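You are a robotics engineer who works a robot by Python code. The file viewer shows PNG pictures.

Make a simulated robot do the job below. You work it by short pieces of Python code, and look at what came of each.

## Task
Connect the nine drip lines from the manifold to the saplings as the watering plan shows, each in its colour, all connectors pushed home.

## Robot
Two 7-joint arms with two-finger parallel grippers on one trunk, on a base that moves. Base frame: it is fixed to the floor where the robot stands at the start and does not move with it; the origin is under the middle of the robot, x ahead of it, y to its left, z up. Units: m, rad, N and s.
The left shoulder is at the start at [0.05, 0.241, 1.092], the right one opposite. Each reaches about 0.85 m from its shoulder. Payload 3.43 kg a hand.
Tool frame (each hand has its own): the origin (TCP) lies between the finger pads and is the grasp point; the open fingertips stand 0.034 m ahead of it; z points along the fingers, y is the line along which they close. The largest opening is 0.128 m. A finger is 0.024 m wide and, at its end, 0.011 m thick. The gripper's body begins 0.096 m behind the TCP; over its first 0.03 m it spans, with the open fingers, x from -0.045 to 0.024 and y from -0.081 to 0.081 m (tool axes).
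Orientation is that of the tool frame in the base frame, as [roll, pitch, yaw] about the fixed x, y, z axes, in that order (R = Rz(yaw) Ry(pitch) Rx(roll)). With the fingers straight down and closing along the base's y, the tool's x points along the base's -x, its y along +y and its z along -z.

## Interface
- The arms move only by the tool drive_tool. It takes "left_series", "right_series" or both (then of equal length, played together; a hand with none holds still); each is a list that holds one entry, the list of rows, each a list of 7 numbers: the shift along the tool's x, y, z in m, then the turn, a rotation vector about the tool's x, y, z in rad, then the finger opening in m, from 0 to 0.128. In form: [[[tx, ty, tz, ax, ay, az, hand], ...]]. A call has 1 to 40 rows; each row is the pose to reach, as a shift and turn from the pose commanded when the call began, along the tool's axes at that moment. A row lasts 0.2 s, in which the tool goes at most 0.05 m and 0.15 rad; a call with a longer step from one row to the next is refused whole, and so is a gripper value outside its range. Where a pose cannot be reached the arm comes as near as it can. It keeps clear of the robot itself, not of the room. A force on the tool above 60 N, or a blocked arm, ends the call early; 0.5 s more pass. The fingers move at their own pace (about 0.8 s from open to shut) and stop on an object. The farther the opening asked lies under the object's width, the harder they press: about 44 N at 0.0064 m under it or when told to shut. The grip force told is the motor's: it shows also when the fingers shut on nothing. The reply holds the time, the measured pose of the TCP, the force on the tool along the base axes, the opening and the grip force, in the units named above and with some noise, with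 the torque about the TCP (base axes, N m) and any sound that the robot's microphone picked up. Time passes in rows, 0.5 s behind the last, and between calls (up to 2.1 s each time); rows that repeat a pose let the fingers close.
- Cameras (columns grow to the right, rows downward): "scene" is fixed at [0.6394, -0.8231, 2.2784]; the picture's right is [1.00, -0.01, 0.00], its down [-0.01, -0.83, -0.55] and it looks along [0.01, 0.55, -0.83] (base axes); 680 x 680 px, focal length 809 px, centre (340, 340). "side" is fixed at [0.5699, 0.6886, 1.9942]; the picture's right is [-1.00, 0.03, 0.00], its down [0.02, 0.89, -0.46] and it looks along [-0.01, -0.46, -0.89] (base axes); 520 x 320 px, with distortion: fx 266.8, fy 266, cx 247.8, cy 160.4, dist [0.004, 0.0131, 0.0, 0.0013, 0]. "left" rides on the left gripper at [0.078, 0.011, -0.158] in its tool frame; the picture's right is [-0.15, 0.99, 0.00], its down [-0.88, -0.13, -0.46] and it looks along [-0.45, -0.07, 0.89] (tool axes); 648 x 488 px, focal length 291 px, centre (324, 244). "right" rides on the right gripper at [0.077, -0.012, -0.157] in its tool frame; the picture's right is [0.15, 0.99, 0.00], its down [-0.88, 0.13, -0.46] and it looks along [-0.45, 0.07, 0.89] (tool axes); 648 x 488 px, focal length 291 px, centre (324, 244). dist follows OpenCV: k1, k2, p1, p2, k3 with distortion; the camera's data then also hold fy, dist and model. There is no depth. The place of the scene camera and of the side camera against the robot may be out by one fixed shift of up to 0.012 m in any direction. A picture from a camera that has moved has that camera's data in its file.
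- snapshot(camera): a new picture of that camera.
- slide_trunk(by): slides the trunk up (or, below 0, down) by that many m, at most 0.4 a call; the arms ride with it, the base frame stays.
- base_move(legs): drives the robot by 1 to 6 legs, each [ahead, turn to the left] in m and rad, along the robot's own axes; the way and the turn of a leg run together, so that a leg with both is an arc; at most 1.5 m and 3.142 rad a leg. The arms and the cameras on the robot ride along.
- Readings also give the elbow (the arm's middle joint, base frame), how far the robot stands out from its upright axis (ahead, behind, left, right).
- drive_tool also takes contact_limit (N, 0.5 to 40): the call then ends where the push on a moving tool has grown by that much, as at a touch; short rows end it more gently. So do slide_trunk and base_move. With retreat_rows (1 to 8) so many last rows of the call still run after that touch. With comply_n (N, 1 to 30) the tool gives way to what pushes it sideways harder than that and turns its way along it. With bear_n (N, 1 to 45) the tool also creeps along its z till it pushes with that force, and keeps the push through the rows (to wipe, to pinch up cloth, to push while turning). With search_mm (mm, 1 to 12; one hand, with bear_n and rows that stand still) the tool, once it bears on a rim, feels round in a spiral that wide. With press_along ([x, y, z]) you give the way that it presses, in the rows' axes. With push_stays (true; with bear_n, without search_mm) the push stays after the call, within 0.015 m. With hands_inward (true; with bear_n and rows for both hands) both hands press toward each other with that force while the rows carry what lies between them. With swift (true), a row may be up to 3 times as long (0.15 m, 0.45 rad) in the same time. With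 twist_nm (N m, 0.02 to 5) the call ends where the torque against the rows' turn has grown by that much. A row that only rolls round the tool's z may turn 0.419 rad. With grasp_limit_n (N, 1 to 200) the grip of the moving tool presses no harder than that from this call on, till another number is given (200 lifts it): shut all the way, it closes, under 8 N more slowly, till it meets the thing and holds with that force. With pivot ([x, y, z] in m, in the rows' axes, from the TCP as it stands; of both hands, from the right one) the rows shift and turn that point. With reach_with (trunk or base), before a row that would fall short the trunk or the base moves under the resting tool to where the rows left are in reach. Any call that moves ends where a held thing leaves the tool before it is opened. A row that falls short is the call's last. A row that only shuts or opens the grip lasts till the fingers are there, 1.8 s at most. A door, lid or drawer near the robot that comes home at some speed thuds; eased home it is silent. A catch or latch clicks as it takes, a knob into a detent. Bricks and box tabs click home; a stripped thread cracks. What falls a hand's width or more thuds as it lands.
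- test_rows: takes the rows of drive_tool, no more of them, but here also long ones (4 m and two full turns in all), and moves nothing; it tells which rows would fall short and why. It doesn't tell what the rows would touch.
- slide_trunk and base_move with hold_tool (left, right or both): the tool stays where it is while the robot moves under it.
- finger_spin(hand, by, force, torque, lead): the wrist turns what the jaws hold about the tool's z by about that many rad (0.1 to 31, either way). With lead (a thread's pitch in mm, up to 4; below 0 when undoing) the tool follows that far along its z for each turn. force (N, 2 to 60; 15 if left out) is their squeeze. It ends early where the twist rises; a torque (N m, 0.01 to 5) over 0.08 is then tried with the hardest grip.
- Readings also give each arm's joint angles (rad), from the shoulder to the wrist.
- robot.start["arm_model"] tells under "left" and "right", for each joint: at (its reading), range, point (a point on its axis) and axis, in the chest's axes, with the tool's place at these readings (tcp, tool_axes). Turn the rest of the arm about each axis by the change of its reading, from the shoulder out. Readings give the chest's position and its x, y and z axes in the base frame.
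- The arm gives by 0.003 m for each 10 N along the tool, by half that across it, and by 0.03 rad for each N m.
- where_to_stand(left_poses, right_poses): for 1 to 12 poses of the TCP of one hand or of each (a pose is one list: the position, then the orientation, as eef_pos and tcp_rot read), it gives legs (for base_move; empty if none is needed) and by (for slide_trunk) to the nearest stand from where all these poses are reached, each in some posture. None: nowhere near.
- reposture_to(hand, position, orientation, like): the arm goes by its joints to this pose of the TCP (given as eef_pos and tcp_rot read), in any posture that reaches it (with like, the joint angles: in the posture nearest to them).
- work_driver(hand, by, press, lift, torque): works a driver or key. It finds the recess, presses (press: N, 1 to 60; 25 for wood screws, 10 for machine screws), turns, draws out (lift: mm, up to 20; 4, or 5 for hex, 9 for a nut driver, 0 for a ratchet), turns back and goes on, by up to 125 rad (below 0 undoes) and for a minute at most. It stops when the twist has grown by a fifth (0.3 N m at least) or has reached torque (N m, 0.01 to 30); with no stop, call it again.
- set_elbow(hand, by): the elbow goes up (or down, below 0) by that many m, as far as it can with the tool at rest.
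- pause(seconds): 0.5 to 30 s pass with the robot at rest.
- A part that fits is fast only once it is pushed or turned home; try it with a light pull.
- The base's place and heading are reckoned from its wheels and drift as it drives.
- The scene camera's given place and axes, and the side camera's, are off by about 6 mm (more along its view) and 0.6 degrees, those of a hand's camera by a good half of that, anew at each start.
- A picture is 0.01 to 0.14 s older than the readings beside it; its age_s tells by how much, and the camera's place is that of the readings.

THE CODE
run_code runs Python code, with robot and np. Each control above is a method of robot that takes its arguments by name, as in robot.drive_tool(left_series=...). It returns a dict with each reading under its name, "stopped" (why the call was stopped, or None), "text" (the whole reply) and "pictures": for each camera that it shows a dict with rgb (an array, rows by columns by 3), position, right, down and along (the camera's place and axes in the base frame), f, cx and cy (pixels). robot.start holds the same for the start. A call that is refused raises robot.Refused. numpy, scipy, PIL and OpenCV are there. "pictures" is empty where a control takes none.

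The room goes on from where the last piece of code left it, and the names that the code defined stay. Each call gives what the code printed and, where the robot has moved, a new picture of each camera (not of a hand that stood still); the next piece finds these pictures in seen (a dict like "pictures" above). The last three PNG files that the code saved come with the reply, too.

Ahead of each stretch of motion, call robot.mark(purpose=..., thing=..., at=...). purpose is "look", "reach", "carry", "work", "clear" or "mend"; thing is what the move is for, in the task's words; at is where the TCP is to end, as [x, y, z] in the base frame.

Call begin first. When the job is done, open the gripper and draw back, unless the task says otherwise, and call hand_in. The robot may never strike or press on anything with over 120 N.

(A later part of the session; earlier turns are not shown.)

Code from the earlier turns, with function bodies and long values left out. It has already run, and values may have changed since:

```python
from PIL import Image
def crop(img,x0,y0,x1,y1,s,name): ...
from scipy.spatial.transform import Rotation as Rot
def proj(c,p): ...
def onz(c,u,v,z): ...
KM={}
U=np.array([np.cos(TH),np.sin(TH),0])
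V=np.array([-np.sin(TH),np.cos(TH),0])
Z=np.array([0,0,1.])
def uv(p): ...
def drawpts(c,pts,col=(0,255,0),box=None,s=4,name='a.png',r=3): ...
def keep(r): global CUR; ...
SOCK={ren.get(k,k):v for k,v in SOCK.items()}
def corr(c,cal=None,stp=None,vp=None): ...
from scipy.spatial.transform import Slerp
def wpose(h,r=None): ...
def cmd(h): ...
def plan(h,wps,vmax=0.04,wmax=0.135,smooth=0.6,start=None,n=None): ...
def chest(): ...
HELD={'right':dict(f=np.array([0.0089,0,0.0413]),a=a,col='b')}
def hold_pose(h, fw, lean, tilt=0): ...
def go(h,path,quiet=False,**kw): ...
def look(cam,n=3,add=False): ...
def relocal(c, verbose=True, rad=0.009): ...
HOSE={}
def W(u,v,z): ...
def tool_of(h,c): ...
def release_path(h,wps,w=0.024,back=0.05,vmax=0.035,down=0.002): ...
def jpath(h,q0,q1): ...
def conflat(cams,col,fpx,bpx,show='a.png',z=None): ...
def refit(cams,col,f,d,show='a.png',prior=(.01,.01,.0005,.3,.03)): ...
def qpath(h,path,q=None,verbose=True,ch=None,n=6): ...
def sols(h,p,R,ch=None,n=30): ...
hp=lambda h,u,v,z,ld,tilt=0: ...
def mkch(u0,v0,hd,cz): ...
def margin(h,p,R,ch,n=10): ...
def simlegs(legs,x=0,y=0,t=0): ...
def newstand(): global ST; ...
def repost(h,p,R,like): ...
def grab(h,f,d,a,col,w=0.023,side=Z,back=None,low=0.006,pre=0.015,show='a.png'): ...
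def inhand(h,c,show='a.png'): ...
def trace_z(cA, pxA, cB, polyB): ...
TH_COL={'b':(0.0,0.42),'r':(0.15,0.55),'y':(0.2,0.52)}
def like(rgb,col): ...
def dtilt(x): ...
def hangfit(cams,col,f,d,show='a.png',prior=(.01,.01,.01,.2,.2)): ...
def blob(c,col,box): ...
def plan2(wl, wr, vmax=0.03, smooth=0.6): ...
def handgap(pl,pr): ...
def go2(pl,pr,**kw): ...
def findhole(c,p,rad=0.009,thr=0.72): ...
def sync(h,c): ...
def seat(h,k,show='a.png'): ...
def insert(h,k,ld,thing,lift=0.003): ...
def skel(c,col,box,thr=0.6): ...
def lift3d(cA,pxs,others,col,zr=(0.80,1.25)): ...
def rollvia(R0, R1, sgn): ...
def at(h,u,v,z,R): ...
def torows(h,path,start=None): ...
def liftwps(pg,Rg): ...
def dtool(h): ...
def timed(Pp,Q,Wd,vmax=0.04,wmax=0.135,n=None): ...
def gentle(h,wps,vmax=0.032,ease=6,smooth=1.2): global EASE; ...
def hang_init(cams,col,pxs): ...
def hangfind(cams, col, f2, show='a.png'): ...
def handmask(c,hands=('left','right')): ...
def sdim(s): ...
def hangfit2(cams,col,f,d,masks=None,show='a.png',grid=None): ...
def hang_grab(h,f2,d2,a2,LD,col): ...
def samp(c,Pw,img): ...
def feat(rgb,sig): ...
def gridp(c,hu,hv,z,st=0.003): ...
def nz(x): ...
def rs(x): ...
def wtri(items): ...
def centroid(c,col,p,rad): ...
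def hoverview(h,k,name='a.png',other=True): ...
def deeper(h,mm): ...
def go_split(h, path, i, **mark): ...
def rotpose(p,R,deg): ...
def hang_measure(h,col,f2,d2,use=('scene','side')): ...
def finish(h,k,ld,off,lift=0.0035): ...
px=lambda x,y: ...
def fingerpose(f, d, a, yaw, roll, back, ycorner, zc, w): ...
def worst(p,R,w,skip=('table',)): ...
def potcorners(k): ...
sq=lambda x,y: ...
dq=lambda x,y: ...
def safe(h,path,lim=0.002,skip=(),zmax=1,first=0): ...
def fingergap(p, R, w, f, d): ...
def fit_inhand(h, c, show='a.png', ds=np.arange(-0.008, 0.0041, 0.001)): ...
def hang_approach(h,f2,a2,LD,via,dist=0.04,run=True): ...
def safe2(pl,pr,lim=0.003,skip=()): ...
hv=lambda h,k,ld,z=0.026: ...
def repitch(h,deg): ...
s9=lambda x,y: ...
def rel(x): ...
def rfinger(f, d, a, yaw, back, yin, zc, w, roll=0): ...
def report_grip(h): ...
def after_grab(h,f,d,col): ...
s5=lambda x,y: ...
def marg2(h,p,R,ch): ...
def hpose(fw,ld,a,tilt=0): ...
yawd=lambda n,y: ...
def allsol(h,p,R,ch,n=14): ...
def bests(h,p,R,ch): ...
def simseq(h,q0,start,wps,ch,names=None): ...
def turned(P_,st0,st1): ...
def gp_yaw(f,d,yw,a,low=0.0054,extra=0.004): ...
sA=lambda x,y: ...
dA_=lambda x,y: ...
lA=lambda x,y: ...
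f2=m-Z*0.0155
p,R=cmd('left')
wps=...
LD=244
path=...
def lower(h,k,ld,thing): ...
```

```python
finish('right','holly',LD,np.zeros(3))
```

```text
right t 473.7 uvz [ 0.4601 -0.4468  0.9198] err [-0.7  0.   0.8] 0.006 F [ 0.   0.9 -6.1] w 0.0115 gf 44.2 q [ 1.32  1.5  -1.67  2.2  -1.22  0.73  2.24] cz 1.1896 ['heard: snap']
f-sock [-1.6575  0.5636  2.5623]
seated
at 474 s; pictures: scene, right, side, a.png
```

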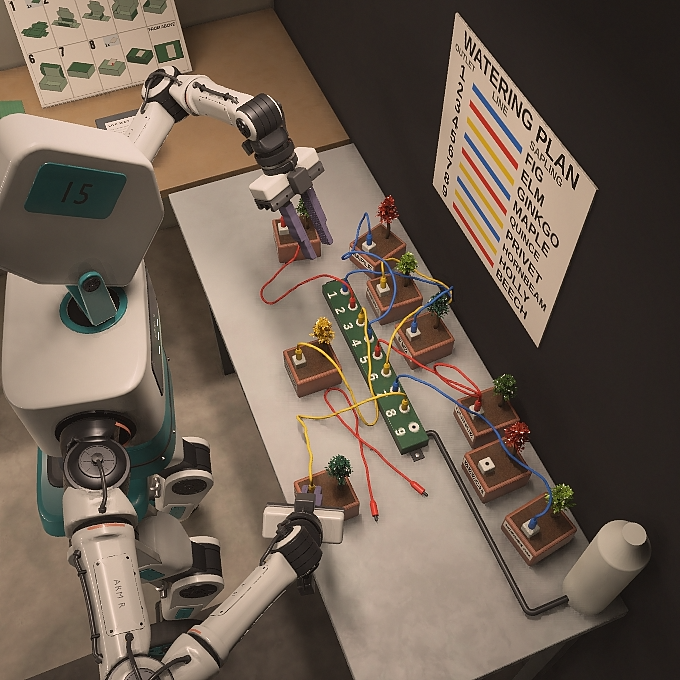

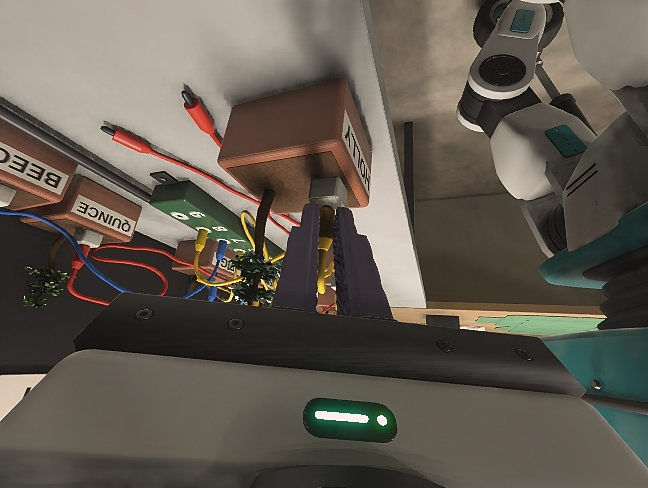

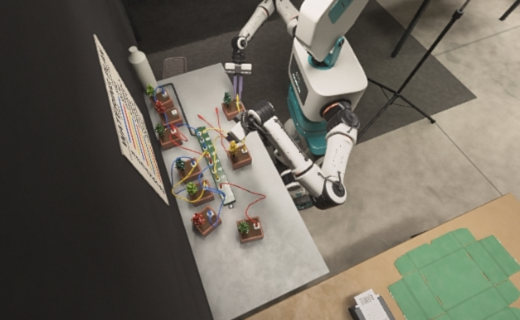

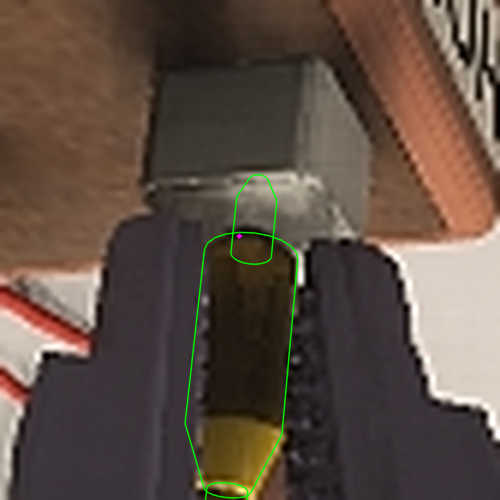

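```python
Lc=relocal(look('left',8));Rr=relocal(look('right',6));p,R=tool_of('right',Rr);fw=p+R@HELD['right']['f']
u_,v_=proj(Lc,SOCK['holly']).astype(int);im=dict(Lc,rgb=np.clip(Lc['rgb'].astype(float)*1.3,0,255).astype(np.uint8))
drawpts(im,[SOCK['holly'],SOCK['holly']+Z*0.024,SOCK['holly']+Z*0.032],box=(u_-18,v_-16,u_+18,v_+26),s=22,name='a.png',r=3)
crop(np.clip(Rr['rgb'].astype(float)*1.6,0,255).astype(np.uint8),300,170,355,235,14,'b.png')
print(uv(fw-SOCK['holly'])*1000,uv(wpose('right')[0]+wpose('right')[1]@HELD['right']['f']-SOCK['holly'])*1000,CUR['text'][-300:])
```

```text
relocal left 2 [-0.  -0.1 -0.1 -0.   0.4 -0.3] res 0.06
relocal right 1 [-0.2  0.1  0.   0.2  0.1  0.7] res 0.02
[-1.6577  0.5636  2.5621] [-0.6737 -0.1967  4.2095] s z of: [0.698, -5.236]
trunk travel left (down, up): [-0.358, 0.043]
robot x, y, heading: [0.1981, -0.1034, 0.169]
stands out: [0.473, 0.28, 0.563, 0.612]
chest position: [0.1987, -0.1023, 1.1896]
chest axes: [[0.9854, 0.1705, -0.0004], [-0.1705, 0.9854, 0.0003], [0.0004, -0.0002, 1.0]]
heard: snap
at 474 s; pictures: a.png, b.png
```

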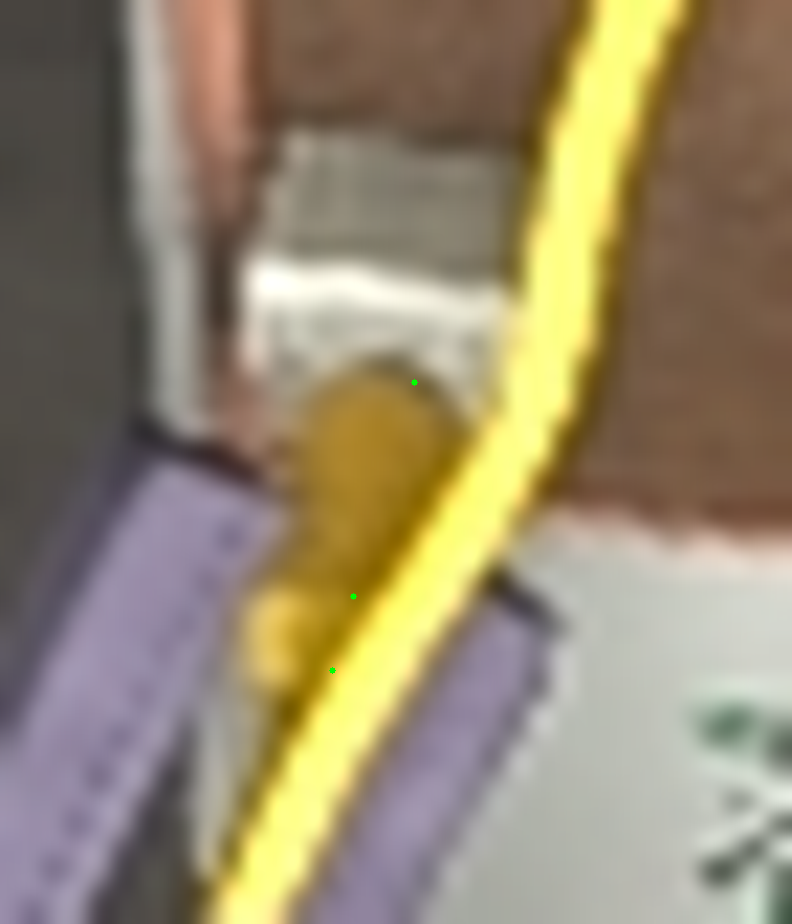

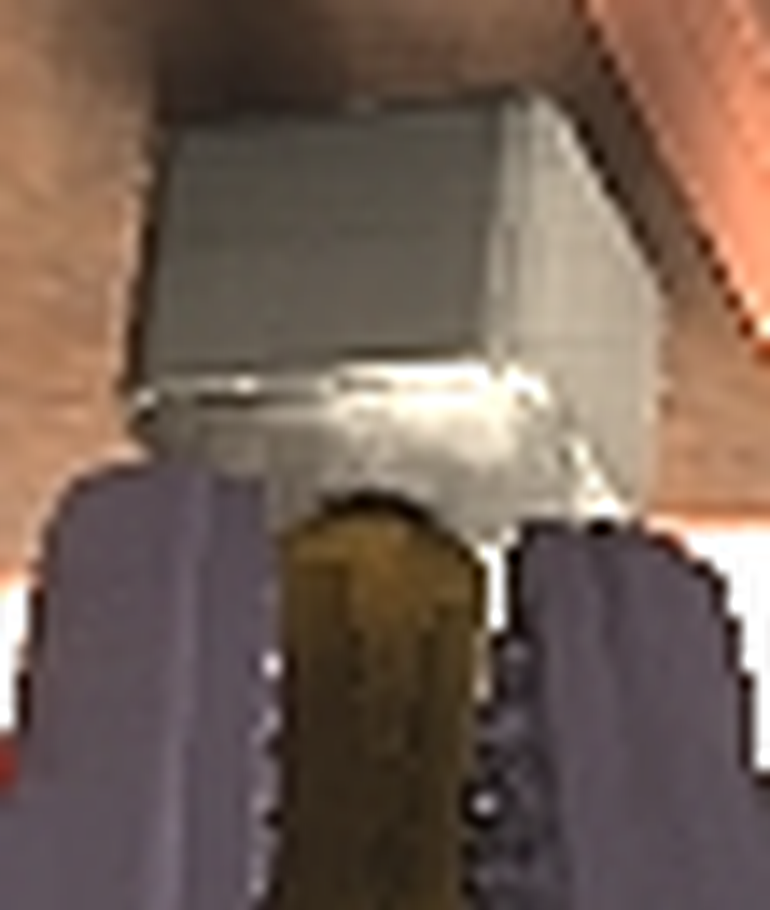

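```python
pi_,Ri=hold_pose('right',SOCK['holly'],LD)
robot.mark(purpose='work',thing='yellow drip line connector in the holly: press it home again',at=pi_.tolist())
go('right',[(pi_+Z*z_,Ri,0) for z_ in(0.0,-0.004,-0.007,-0.007,-0.004,-0.002,-0.002,-0.002)],contact_limit=28)
Lc=relocal(look('left',8));Rr=relocal(look('right',6));p,R=tool_of('right',Rr);fw=p+R@HELD['right']['f'];print(uv(fw-SOCK['holly'])*1000)
im=dict(Lc,rgb=np.clip(Lc['rgb'].astype(float)*1.3,0,255).astype(np.uint8))
drawpts(im,[SOCK['holly'],SOCK['holly']+Z*0.024,SOCK['holly']+Z*0.032],box=(u_-18,v_-16,u_+18,v_+26),s=22,name='a.png',r=3)
crop(np.clip(Rr['rgb'].astype(float)*1.6,0,255).astype(np.uint8),300,170,355,235,14,'b.png')
```

```text
right t 475.5 uvz [ 0.4586 -0.4453  0.9148] err [-2.2  1.6  1.3] 0.003 F [-2.   1.4 -3.5] w 0.0115 gf 44.3 q [ 1.31  1.49 -1.67  2.19 -1.21  0.72  2.22] cz 1.1896 []
relocal left 2 [-0.  -0.1 -0.1 -0.   0.4 -0.3] res 0.06
relocal right 1 [ 0.3 -0.1  0.1  0.  -0.4 -0.8] res 0.03
[-2.6378  0.6713 -0.9171]
at 476 s; pictures: scene, right, side, a.png, b.png
```

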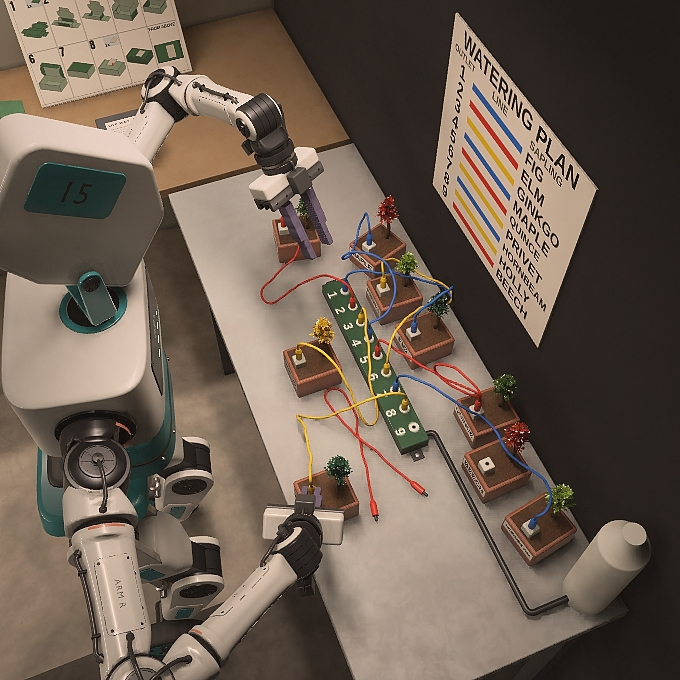

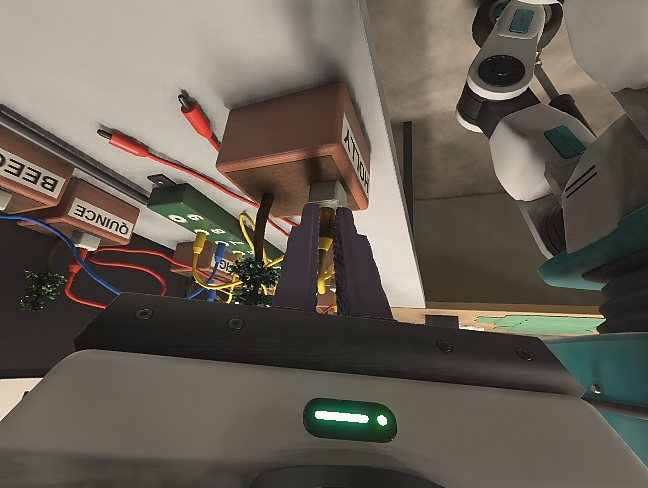

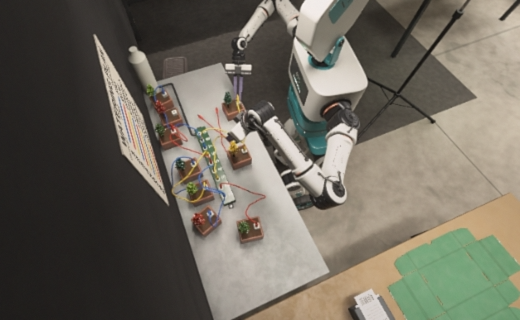

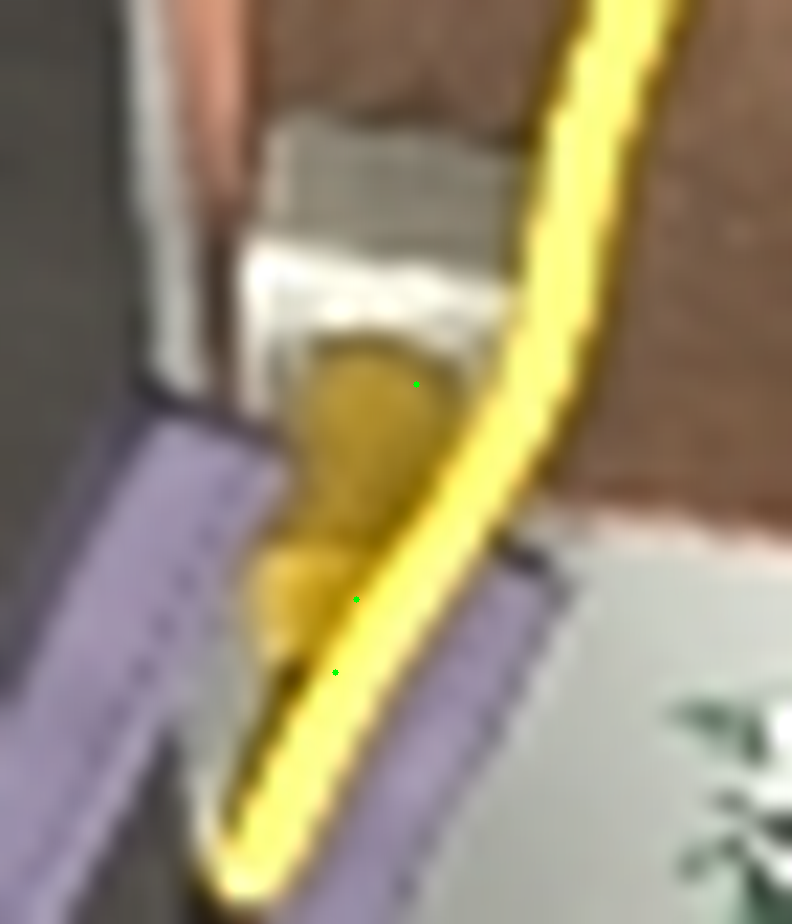

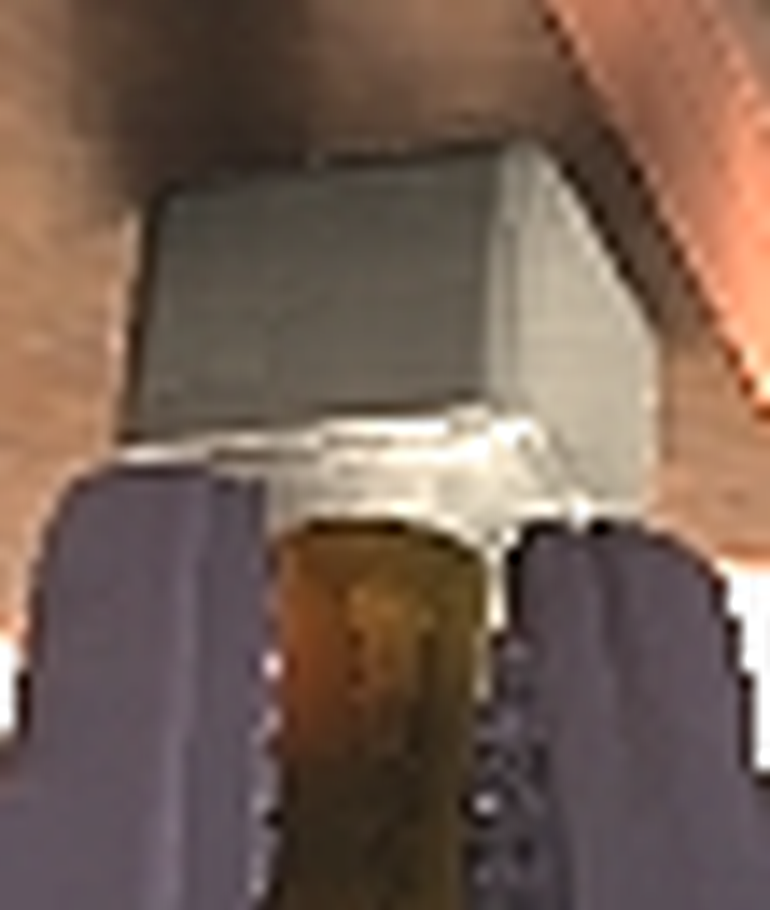

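```python
Sc=corr(look('scene',6));Sd=corr(look('side',6))
Image.fromarray(np.clip(Sc['rgb'],0,255).astype(np.uint8)[300:600,220:560]).resize((1360,1200),Image.BICUBIC).save('a.png')
Image.fromarray(np.clip(Sd['rgb'],0,255).astype(np.uint8)).resize((1560,960),Image.BICUBIC).save('b.png')
```

```text
at 476 s; pictures: a.png, b.png
```

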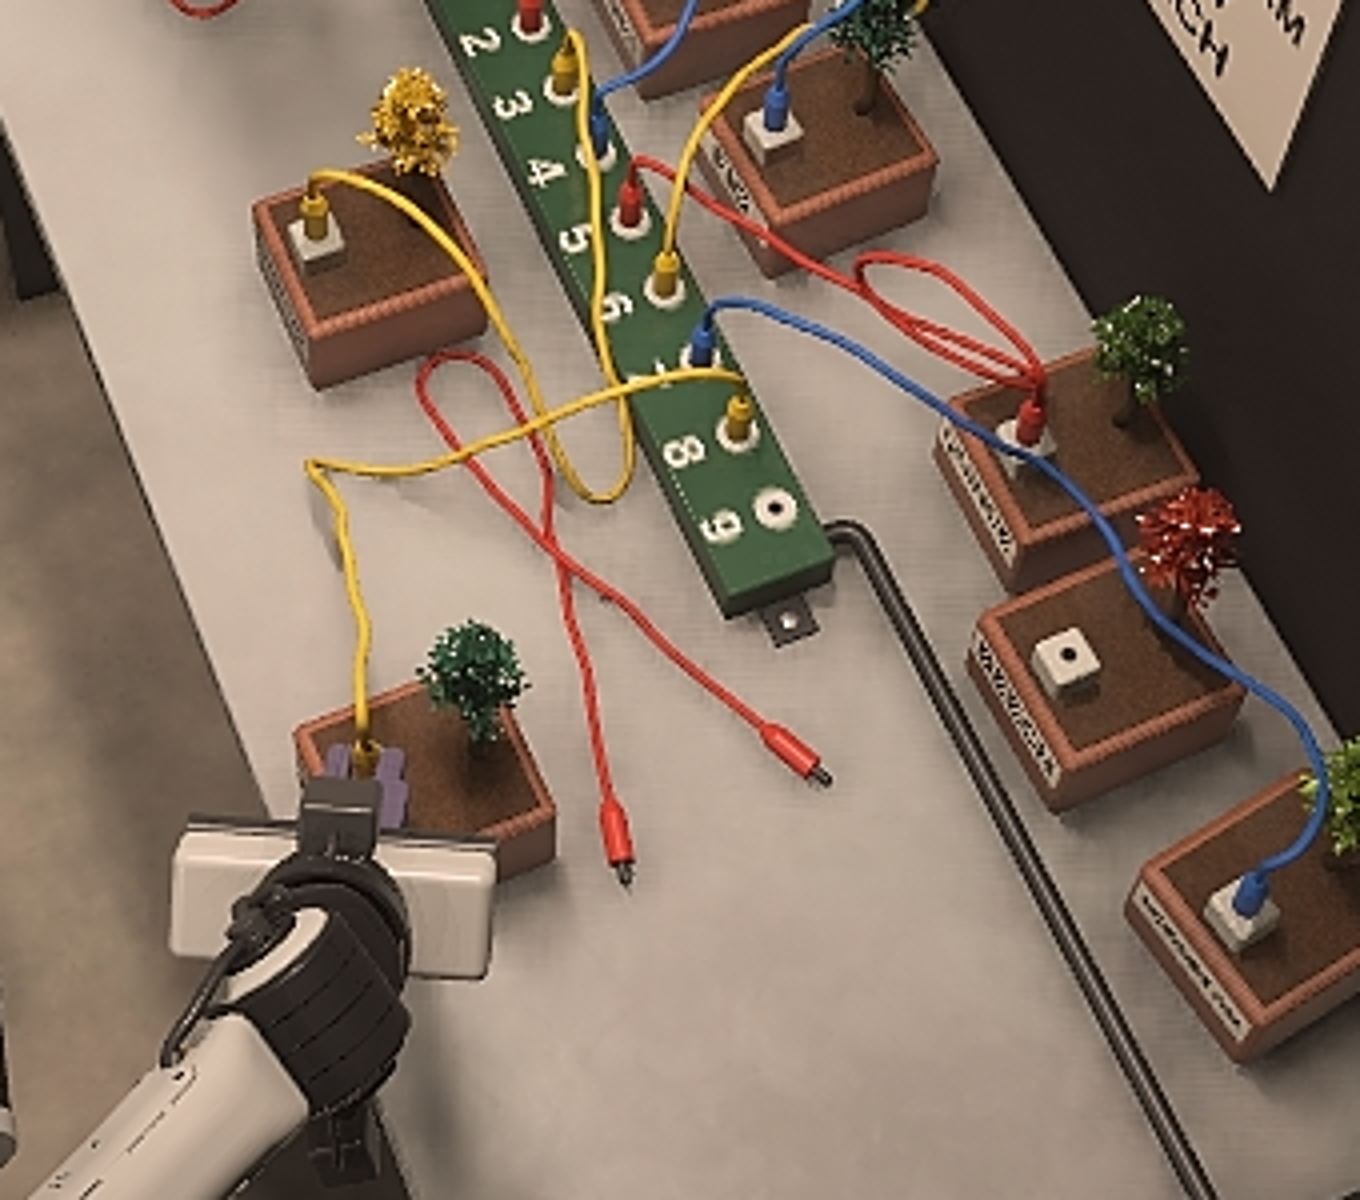

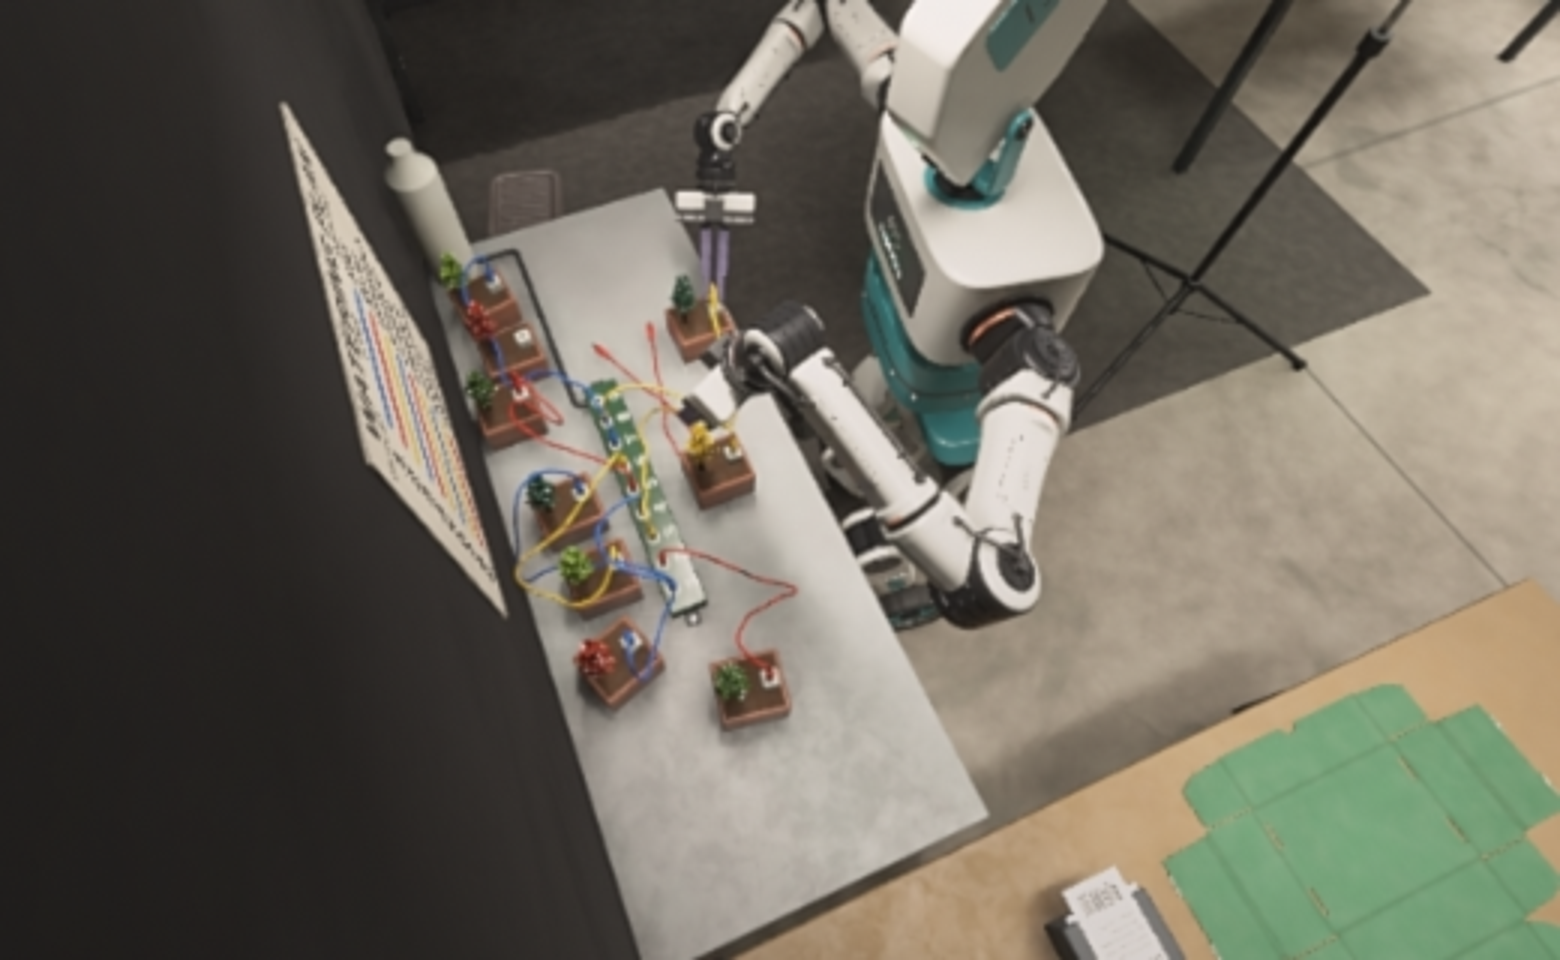

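```python
TH_COL['r']=(0.2,0.55)
Lc=relocal(look('left',4))
fR,dR=conflat([Sc],'r',(220+812/4,300+766/4),(220+768/4,300+732/4),show='a.png')
fR2,dR2=conflat([Sc],'r',(220+622/4,300+860/4),(220+613/4,300+800/4),show='b.png')
print(proj(Lc,fR),proj(Lc,fR2))
Image.fromarray(np.clip(Lc['rgb'],0,255).astype(np.uint8)).resize((1296,976),Image.BICUBIC).save('c.png')
print(KM['right']['rng'])
print(HELD)
```

```text
relocal left 2 [-0.  -0.1 -0.1 -0.   0.4 -0.3] res 0.06
f [ 0.6798 -0.4695  0.8065] yaw,pitch [-65.2  -0. ] err 0.017
f [ 0.5754 -0.4783  0.8065] yaw,pitch [-102.3   -0. ] err 0.01
[285.0147 217.85  ] [239.8312 212.1817]
[[-1.1519  2.9671]
 [-0.4014  2.5656]
 [-2.5656  2.5656]
 [ 0.0349  2.5133]
 [-2.8623  2.8623]
 [-2.0071  2.0071]
 [-3.002   3.002 ]]
{'right': {'f': array([0.0049, 0.0005, 0.0429]), 'a': np.float64(0.8233177338886776), 'col': 'y'}, 'left': {'f': array([0.002 , 0.    , 0.0463]), 'a': np.float64(1.0884511737587297), 'col': 'y'}}
at 476 s; pictures: a.png, b.png, c.png
```

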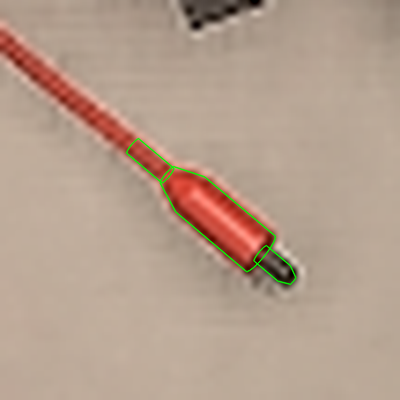

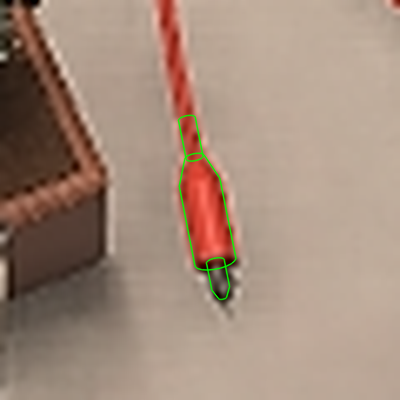

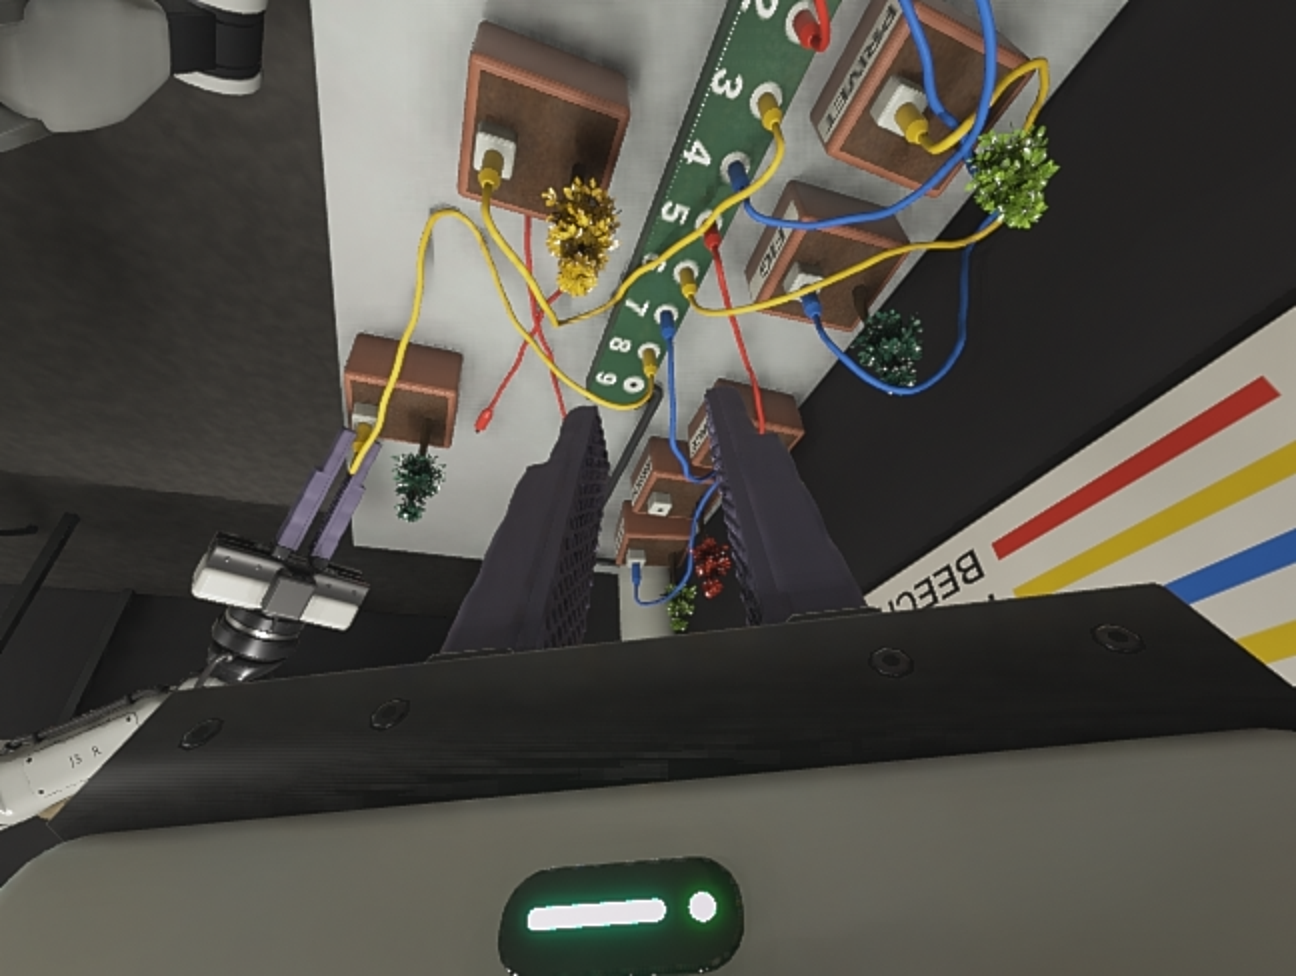

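```python
print(HOSE.keys())
def polytri(c1,P1,c2,P2):
    P2=np.array(P2,float);t=np.linspace(0,len(P2)-1,200);Q=np.stack([np.interp(t,np.arange(len(P2)),P2[:,i]) for i in(0,1)],1);out=[]
    for a in P1:
        zs=np.arange(0.80,1.06,0.002);X=np.array([onz(c1,*a,z) for z in zs]);pr=proj(c2,X);d=np.linalg.norm(pr[:,None]-Q[None],axis=2).min(1)
        loc=[i for i in range(len(d)) if d[i]<1.5 and d[i]<=d[max(0,i-3):i+4].min()]
        print(a,[uv(X[i]).round(3).tolist() for i in loc]);out.append([X[i] for i in loc])
    return out
s=lambda L:[(220+x/4,300+y/4) for x,y in L];l=lambda L:[(x/2,y/2) for x,y in L]
o1=polytri(Sc,s([(742,378),(700,372),(640,385),(540,425),(440,465),(380,470),(312,465),(340,510),(362,630),(362,740)]),Lc,l([(650,375),(645,400),(620,408),(570,380),(520,320),(485,250),(450,213),(432,215),(420,290),(395,380),(360,465)]))
o2=polytri(Sc,s([(580,40),(597,200),(600,330),(625,410),(625,480),(595,498),(560,470),(520,370),(470,270),(400,200),(325,175)]),Lc,l([(770,115),(780,160),(740,200),(690,240),(630,280),(595,315),(557,322),(530,280),(495,230),(487,190)]))
```

```text
dict_keys([])
(405.5, 394.5) [[0.712, -0.303, 0.894]]
(395.0, 393.0) [[0.69, -0.3, 0.908]]
(380.0, 396.25) [[0.661, -0.295, 0.906]]
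(355.0, 406.25) [[0.613, -0.284, 0.88]]
(330.0, 416.25) [[0.569, -0.261, 0.83]]
(315.0, 417.5) [[0.543, -0.243, 0.812]]
(298.0, 416.25) [[0.511, -0.229, 0.814], [0.51, -0.235, 0.826]]
(305.0, 427.5) [[0.504, -0.298, 0.892], [0.495, -0.328, 0.952]]
(310.5, 457.5) [[0.498, -0.34, 0.848], [0.49, -0.365, 0.902], [0.488, -0.372, 0.916]]
(310.5, 485.0) []
(365.0, 310.0) [[0.72, -0.079, 0.884]]
(369.25, 350.0) [[0.695, -0.162, 0.862]]
(370.0, 382.5) [[0.673, -0.221, 0.836]]
(376.25, 402.5) [[0.673, -0.256, 0.81]]
(376.25, 420.0) [[0.658, -0.292, 0.806]]
(368.75, 424.5) [[0.638, -0.299, 0.812]]
(360.0, 417.5) [[0.623, -0.288, 0.834]]
(350.0, 392.5) [[0.616, -0.252, 0.88]]
(337.5, 367.5) [[0.605, -0.213, 0.922]]
(320.0, 350.0) [[0.583, -0.175, 0.944]]
(301.25, 343.75) [[0.555, -0.144, 0.938]]
at 476 s; pictures: none, as the robot has not moved
```

```python
HOSE['y8']=[W(*x) for x in [(0.715,-0.299,0.87),(0.712,-0.303,0.894),(0.69,-0.3,0.908),(0.661,-0.295,0.906),(0.613,-0.284,0.88),(0.569,-0.261,0.83),(0.543,-0.243,0.812),(0.51,-0.232,0.82),(0.504,-0.298,0.892),(0.49,-0.365,0.93)]]
ch=chest();q0=np.array(CUR['right_joint angles'])
for yw in(0,-10,-20):
  for a in(35,42,48):
    pg,Rg,fg,dd=gp_yaw(fR,dR,yw,np.radians(a),low=0.0056,extra=0.003)
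    print(yw,a,worst(pg,Rg,0.03),'|',bests('right',pg,Rg,ch))
Hs=dict(HELD['right']);Hl=dict(HELD['left'])
for k,lds in(('beech',(180,200,215,225,235)),('m9',(150,170,185,200,230,260,280))):
  for ld in lds:
    for a in(42,50,58):
        p,R=hpose(SOCK[k],ld,a)[:2];print(k,ld,a,worst(p,R,0.012,skip=('table','cube_'+k,'plug_'+k,'pot_'+k)),end=' ; ')
    print()
```

```text
0 35 0.009 tree_holly [ 0.02   0.076 -0.15 ] | d0.49  m0.43 c0.052 [1.6, 0.2, -2.1, 1.4, -2.0, 1.4, 2.3] m0.53 c0.046 [1.5, 0.2, -2.0, 1.4, 1.1, -1.5, -0.9]
0 42 0.007 tree_holly [ 0.02   0.076 -0.125] | d0.50  m0.38 c0.049 [1.6, 0.1, -2.2, 1.4, -2.0, 1.5, 2.4] m0.28 c0.054 [1.6, 0.1, -2.3, 1.4, 1.2, -1.4, -0.7]
0 48 -0.001 y8 [-0.02  -0.076 -0.125] | d0.50  m0.35 c0.043 [1.5, 0.1, -2.2, 1.4, -2.1, 1.5, 2.4] m0.38 c0.040 [1.5, 0.1, -2.2, 1.4, 1.0, -1.5, -0.7]
-10 35 0.020 tree_holly [ 0.02   0.076 -0.125] | d0.52  m0.40 c0.063 [1.6, 0.1, -2.2, 1.3, -1.8, 1.4, 2.4] m0.21 c0.074 [1.7, 0.0, -2.4, 1.3, 1.5, -1.3, -0.8]
-10 42 0.006 y8 [-0.04  -0.025 -0.15 ] | d0.52  m0.36 c0.057 [1.6, 0.0, -2.2, 1.2, -1.9, 1.5, 2.4] m0.32 c0.057 [1.6, 0.0, -2.2, 1.2, 1.3, -1.5, -0.7]
-10 48 -0.009 y8 [-0.04  -0.025 -0.15 ] | d0.53  m0.32 c0.045 [1.5, -0.0, -2.2, 1.2, -1.9, 1.5, 2.5] m0.37 c0.045 [1.4, 0.0, -2.1, 1.2, 1.1, -1.6, -0.7]
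-20 35 0.023 y8 [-0.04  -0.025 -0.15 ] | d0.54  m0.39 c0.070 [1.6, 0.1, -2.2, 1.1, -1.7, 1.5, 2.4] m0.42 c0.056 [1.5, 0.1, -2.0, 1.1, 1.2, -1.6, -0.8]
-20 42 0.002 y8 [-0.04  -0.025 -0.15 ] | d0.55  m0.34 c0.052 [1.5, -0.0, -2.2, 1.0, -1.8, 1.5, 2.4] m0.37 c0.052 [1.4, 0.0, -2.0, 1.0, 1.2, -1.6, -0.7]
-20 48 -0.007 y8 [-0.04  0.   -0.15] | d0.56  m0.29 c0.039 [1.5, -0.1, -2.3, 0.9, -1.8, 1.6, 2.4] m0.33 c0.039 [1.4, -0.1, -2.1, 0.9, 1.1, -1.7, -0.7]
beech 180 42 0.035 tree_holly [ 0.085  0.    -0.168] ; beech 180 50 0.044 tree_beech [-0.009 -0.009  0.031] ; beech 180 58 0.042 tree_beech [-0.009 -0.009  0.016] ; 
beech 200 42 0.042 tree_beech [-0.009 -0.014  0.031] ; beech 200 50 0.040 tree_beech [-0.009 -0.014  0.031] ; beech 200 58 0.038 tree_beech [-0.009 -0.015  0.016] ; 
beech 215 42 0.040 tree_beech [-0.009 -0.014  0.031] ; beech 215 50 0.038 tree_beech [-0.009 -0.014  0.031] ; beech 215 58 0.034 tree_beech [-0.009 -0.015  0.016] ; 
beech 225 42 0.038 tree_beech [-0.009 -0.014  0.031] ; beech 225 50 0.036 tree_beech [-0.009 -0.015  0.016] ; beech 225 58 0.032 tree_beech [-0.009 -0.015  0.016] ; 
beech 235 42 0.020 plug_hornbeam [ 0.02  -0.076 -0.103] ; beech 235 50 0.030 plug_hornbeam [ 0.02  -0.076 -0.103] ; beech 235 58 0.029 tree_beech [-0.009 -0.016  0.001] ; 
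m9 150 42 -0.002 y8 [-0.009  0.02  -0.06 ] ; m9 150 50 -0.002 y8 [ 0.009  0.02  -0.06 ] ; m9 150 58 0.001 y8 [ 0.009  0.019 -0.045] ; 
m9 170 42 -0.014 y8 [ 0.085  0.    -0.168] ; m9 170 50 0.003 manifold [ 0.009 -0.009  0.031] ; m9 170 58 0.005 manifold [ 0.009 -0.009  0.031] ; 
m9 185 42 -0.008 y8 [ 0.085  0.    -0.168] ; m9 185 50 0.001 y8 [ 0.085  0.    -0.168] ; m9 185 58 0.005 manifold [ 0.009 -0.009  0.031] ; 
m9 200 42 -0.036 tree_holly [ 0.085  0.    -0.168] ; m9 200 50 -0.044 tree_holly [ 0.085  0.    -0.168] ; m9 200 58 -0.029 tree_holly [ 0.085  0.    -0.168] ; 
m9 230 42 -0.005 tree_holly [ 0.02   0.076 -0.15 ] ; m9 230 50 0.003 manifold [ 0.009 -0.009  0.031] ; m9 230 58 0.005 manifold [ 0.009 -0.009  0.031] ; 
m9 260 42 0.001 manifold [ 0.009 -0.009  0.031] ; m9 260 50 0.003 manifold [ 0.009 -0.009  0.031] ; m9 260 58 0.005 manifold [ 0.009 -0.009  0.031] ; 
m9 280 42 0.001 manifold [ 0.009 -0.009  0.031] ; m9 280 50 0.003 manifold [ 0.009 -0.009  0.031] ; m9 280 58 0.005 manifold [ 0.009 -0.009  0.031] ;
at 476 s; pictures: none, as the robot has not moved
```

```python
for ld in(155,165,172,178,184,190):
    print(ld,end=' ')
    for a in(54,58,62,66):
        p,R=hpose(SOCK['m9'],ld,a)[:2];p2=p+Z*0.026
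        print(a,worst(p,R,0.022,skip=('table','manifold','plug_m9')),end=' ; ')
    print()
print('right sequence')
aR=np.radians(38);pg,Rg,fg,dd=gp_yaw(fR,dR,-10,aR,low=0.0056,extra=0.003);print(worst(pg,Rg,0.03))
p0,R0=cmd('right')
HELD['right']=dict(f=np.array([0.005,0.0005,0.043]),a=aR,col='r')
up=Rg@np.array([np.sin(aR),0,-np.cos(aR)])
wps=[[(p0-R0[:,2]*0.04,R0),(W(0.52,-0.52,1.06),Slerp([0,1],Rot.from_matrix([R0,Rg]))(0.35).as_matrix()),(pg+Z*0.09-V*0.01,Rg),(pg+Z*0.03,Rg)],(pg,Rg),(pg+Z*0.06-V*0.15,Rg),hp('right',0.64,-0.55,1.40,260,-20),hp('right',0.76,-0.6,1.05,235),hv('right','beech',222),hv('right','beech',222,0)]
simseq('right',q0,(p0,R0),wps,ch,['hover','pick','drag','lift','wait','hoverB','beech'])
HELD['right']=Hs
ql=np.array(CUR['left_joint angles'])
for LD in(110,130,150):
  print('left LD',LD)
  simseq('left',ql,cmd('left'),[hpose(W(0.64,-0.50,0.90),LD,62),hpose(W(0.70,-0.38,0.98),170,62),hpose(SOCK['m9'],178,62)],ch)
```

```text
155 54 -0.001 y8 [ 0.009  0.025 -0.06 ] ; 58 0.000 y8 [ 0.009  0.024 -0.045] ; 62 -0.001 y8 [ 0.009  0.024 -0.045] ; 66 0.001 y8 [ 0.009  0.024 -0.045] ; 
165 54 0.005 y8 [ 0.009  0.025 -0.06 ] ; 58 0.007 y8 [ 0.009  0.024 -0.045] ; 62 0.006 y8 [ 0.009  0.024 -0.045] ; 66 0.007 y8 [ 0.009  0.024 -0.045] ; 
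172 54 0.012 y8 [-0.009  0.024 -0.045] ; 58 0.012 y8 [-0.009  0.024 -0.045] ; 62 0.012 y8 [ 0.009  0.024 -0.045] ; 66 0.012 y8 [ 0.009  0.024 -0.045] ; 
178 54 0.016 plug_m8 [-0.009  0.02   0.016] ; 58 0.016 plug_m8 [-0.009  0.02   0.016] ; 62 0.015 y8 [-0.009  0.023 -0.03 ] ; 66 0.015 y8 [-0.009  0.023 -0.03 ] ; 
184 54 0.011 tree_holly [ 0.085  0.    -0.168] ; 58 0.012 tree_holly [ 0.085  0.    -0.168] ; 62 0.016 plug_m8 [-0.009  0.02   0.016] ; 66 0.016 plug_m8 [-0.009  0.02   0.016] ; 
190 54 -0.009 tree_holly [ 0.085  0.    -0.168] ; 58 -0.006 tree_holly [ 0.085  0.    -0.168] ; 62 0.002 tree_holly [ 0.085  0.    -0.168] ; 66 0.013 tree_holly [ 0.085  0.    -0.168] ; 
right sequence
0.018 y8 [-0.04  -0.025 -0.15 ]
   hover [ 1.53  0.17 -1.99  1.29 -1.99  1.6   2.33] err 0.000 clr 0.071 marg 0.32 j4
   pick [ 1.46  0.15 -1.98  1.24 -2.05  1.57  2.34] err 0.000 clr 0.047 marg 0.42 j6
   drag [ 1.58  0.53 -1.95  1.4  -2.1   1.51  2.1 ] err 0.000 clr 0.047 marg 0.44 j6
   lift [ 2.16  0.62 -1.92  0.28 -0.    1.98  1.93] err 0.048 clr 0.106 marg 0.03 j3
   wait [ 1.65  0.62 -1.63  0.35 -0.63  1.49  1.7 ] err 0.044 clr 0.197 marg 0.03 j6
   hoverB [ 1.41  0.77 -1.65  1.09 -0.81  0.69  2.1 ] err 0.000 clr 0.167 marg 0.48 j4
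   beech [ 1.34  0.74 -1.61  1.05 -0.81  0.68  2.05] err 0.000 clr 0.155 marg 0.92 j7
left LD 110
   0 [ 1.46 -0.25 -1.54  0.92  1.37 -1.07  0.17] err 0.000 clr 0.114 marg 0.15 j2
   1 [ 1.66 -0.14 -1.56  1.15  1.17 -1.49  1.33] err 0.000 clr 0.115 marg 0.17 j2
   2 [ 1.39 -0.11 -1.69  1.12  0.95 -1.35  1.51] err 0.000 clr 0.067 marg 0.26 j2
left LD 130
   0 [ 1.49 -0.31 -1.6   0.96  1.21 -1.13  0.67] err 0.000 clr 0.115 marg 0.09 j2
   1 [ 1.66 -0.14 -1.55  1.15  1.17 -1.49  1.33] err 0.000 clr 0.122 marg 0.11 j2
   2 [ 1.39 -0.11 -1.69  1.12  0.95 -1.35  1.51] err 0.000 clr 0.067 marg 0.26 j2
left LD 150
   0 [ 1.54 -0.37 -1.7   0.9   1.19 -1.23  1.13] err 0.043 clr 0.110 marg 0.03 j2
   1 [ 1.61 -0.15 -1.49  1.15  1.1  -1.53  1.31] err 0.008 clr 0.119 marg 0.03 j2
   2 [ 1.37 -0.11 -1.66  1.12  0.92 -1.37  1.5 ] err 0.000 clr 0.064 marg 0.26 j2
at 476 s; pictures: none, as the robot has not moved
```

```python
print('last hanging',uv(f2))
HELD['right']=dict(f=np.array([0.005,0.0005,0.043]),a=aR,col='r')
qd=np.array([1.58,0.53,-1.95,1.4,-2.1,1.51,2.1]);pd=(pg+Z*0.06-V*0.15,Rg)
for u,v,z,ld,tl in[(0.62,-0.46,1.40,260,-20),(0.62,-0.50,1.40,260,-20),(0.60,-0.52,1.40,260,-20),(0.60,-0.52,1.40,245,-20),(0.60,-0.50,1.42,250,-10),(0.60,-0.50,1.42,250,-30),(0.60,-0.50,1.40,235,-20),(0.60,-0.50,1.40,280,-20)]:
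    print(u,v,z,ld,tl)
    simseq('right',qd,pd,[[hp('right',0.65,-0.62,1.05,ld+10,15),hp('right',u,v,z,ld,tl)]],ch)
HELD['right']=Hs
```

```text
last hanging [ 0.5917 -0.2819  0.9639]
0.62 -0.46 1.4 260 -20
   0 [ 2.18  0.59 -1.77  0.45 -0.11  1.89  2.03] err 0.019 clr 0.101 marg 0.03 j6
0.62 -0.5 1.4 260 -20
   0 [ 2.19  0.58 -1.89  0.32 -0.01  1.98  1.98] err 0.017 clr 0.101 marg 0.03 j6
0.6 -0.52 1.4 260 -20
   0 [ 2.22  0.66 -1.92  0.4  -0.01  1.98  1.98] err 0.018 clr 0.101 marg 0.03 j6
0.6 -0.52 1.4 245 -20
   0 [ 2.13  0.93 -1.39  0.87 -0.5   1.66  2.28] err 0.000 clr 0.100 marg 0.21 j6
0.6 -0.5 1.42 250 -10
   0 [ 2.27  0.6  -1.49  0.39 -0.56  1.97  2.19] err 0.000 clr 0.101 marg 0.03 j6
0.6 -0.5 1.42 250 -30
   0 [ 2.04  0.94 -1.33  0.9  -0.34  1.58  2.23] err 0.000 clr 0.100 marg 0.12 j6
0.6 -0.5 1.4 235 -20
   0 [ 2.13  1.08 -1.33  1.23 -0.64  1.4   2.51] err 0.000 clr 0.099 marg 0.39 j6
0.6 -0.5 1.4 280 -20
   0 [ 2.05  0.63 -1.42  0.46 -0.24  1.84  2.01] err 0.158 clr 0.102 marg 0.03 j4
at 476 s; pictures: none, as the robot has not moved
```

```python
THING='red drip line 9 to beech'
aR=np.radians(40);pg,Rg,fg,dd=gp_yaw(fR,dR,-10,aR,low=0.0056,extra=0.003);print(worst(pg,Rg,0.03))
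p0,R0=cmd('right');sl=Slerp([0,1],Rot.from_matrix([R0,Rg]));print(uv(p0),uv(pg),np.degrees(Rot.from_matrix(Rg@R0.T).magnitude()))
path=release_path('right',[(W(0.50,-0.52,0.985),sl(0.12).as_matrix(),0.03),(W(0.62,-0.55,0.975),sl(0.55).as_matrix(),0.035),(pg+Z*0.075-V*0.015,sl(0.93).as_matrix(),0.035),(pg+Z*0.03,Rg,0.035)],w=0.022,back=0.04,down=0.001,vmax=0.038)
for p,R,w in path: print(uv(p).round(3),round(w,3),worst(p,R,w,skip=('table','plug_holly','cube_holly')))
qpath('right',path)
handgap(path,[(*cmd('left'),0)]*len(path))
print(safe('right',path,0.003,skip=('plug_holly','cube_holly')))
```

```text
0.012 y8 [-0.04  -0.025 -0.15 ]
[ 0.4608 -0.4468  0.9135] [ 0.6681 -0.4376  0.8347] 90.67346548926557
[ 0.461 -0.447  0.912] 0.022 0.016 tree_holly [-0.009 -0.019  0.031]
[ 0.461 -0.447  0.912] 0.022 0.016 tree_holly [-0.009 -0.019  0.031]
[ 0.459 -0.458  0.925] 0.022 0.015 tree_holly [-0.009 -0.019  0.031]
[ 0.465 -0.483  0.951] 0.024 0.024 tree_holly [-0.009 -0.02   0.031]
[ 0.486 -0.505  0.971] 0.028 0.038 tree_holly [-0.009 -0.017  0.031]
[ 0.513 -0.522  0.982] 0.031 0.045 tree_holly [-0.009  0.023  0.031]
[ 0.537 -0.529  0.982] 0.032 0.051 tree_holly [-0.009  0.024  0.031]
[ 0.561 -0.535  0.98 ] 0.033 0.063 tree_holly [-0.009  0.024  0.031]
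[ 0.584 -0.541  0.978] 0.034 0.079 tree_holly [-0.009  0.025  0.031]
[ 0.606 -0.545  0.975] 0.034 0.093 tree_holly [-0.009  0.027  0.001]
[ 0.624 -0.537  0.967] 0.035 0.092 tree_holly [-0.02   0.076 -0.103]
[ 0.635 -0.519  0.954] 0.035 0.065 tree_holly [-0.02   0.076 -0.103]
[ 0.646 -0.497  0.94 ] 0.035 0.040 tree_holly [-0.02   0.076 -0.103]
[ 0.656 -0.476  0.925] 0.035 0.022 tree_holly [-0.02   0.076 -0.103]
[ 0.665 -0.455  0.903] 0.035 0.017 tree_holly [-0.02   0.076 -0.103]
[ 0.668 -0.442  0.877] 0.035 0.020 tree_holly [ 0.02   0.076 -0.103]
[ 0.668 -0.438  0.865] 0.035 0.021 tree_holly [ 0.02   0.076 -0.103]
[[ 0.    1.28  1.49 -1.65  2.19 -1.21  0.72  2.22  0.    0.13]
 [ 3.    1.31  1.54 -1.51  2.14 -1.14  0.91  2.18  0.    0.16]
 [ 6.    1.45  1.25 -1.4   1.88 -1.36  1.31  2.25  0.    0.23]
 [ 9.    1.57  0.92 -1.51  1.65 -1.63  1.51  2.2   0.    0.2 ]
 [12.    1.61  0.57 -1.72  1.55 -1.86  1.59  2.28  0.    0.14]
 [16.    1.51  0.16 -1.97  1.28 -2.04  1.64  2.34  0.    0.07]] maxerr 0.0 minclear 0.067
hand gap 0.164 tcp dist [0.47 0.48 0.49 0.5  0.5  0.5  0.48 0.47 0.47]
17 rows; least clearance 0.015 tree_holly at row 2
True
at 476 s; pictures: scene, side
```

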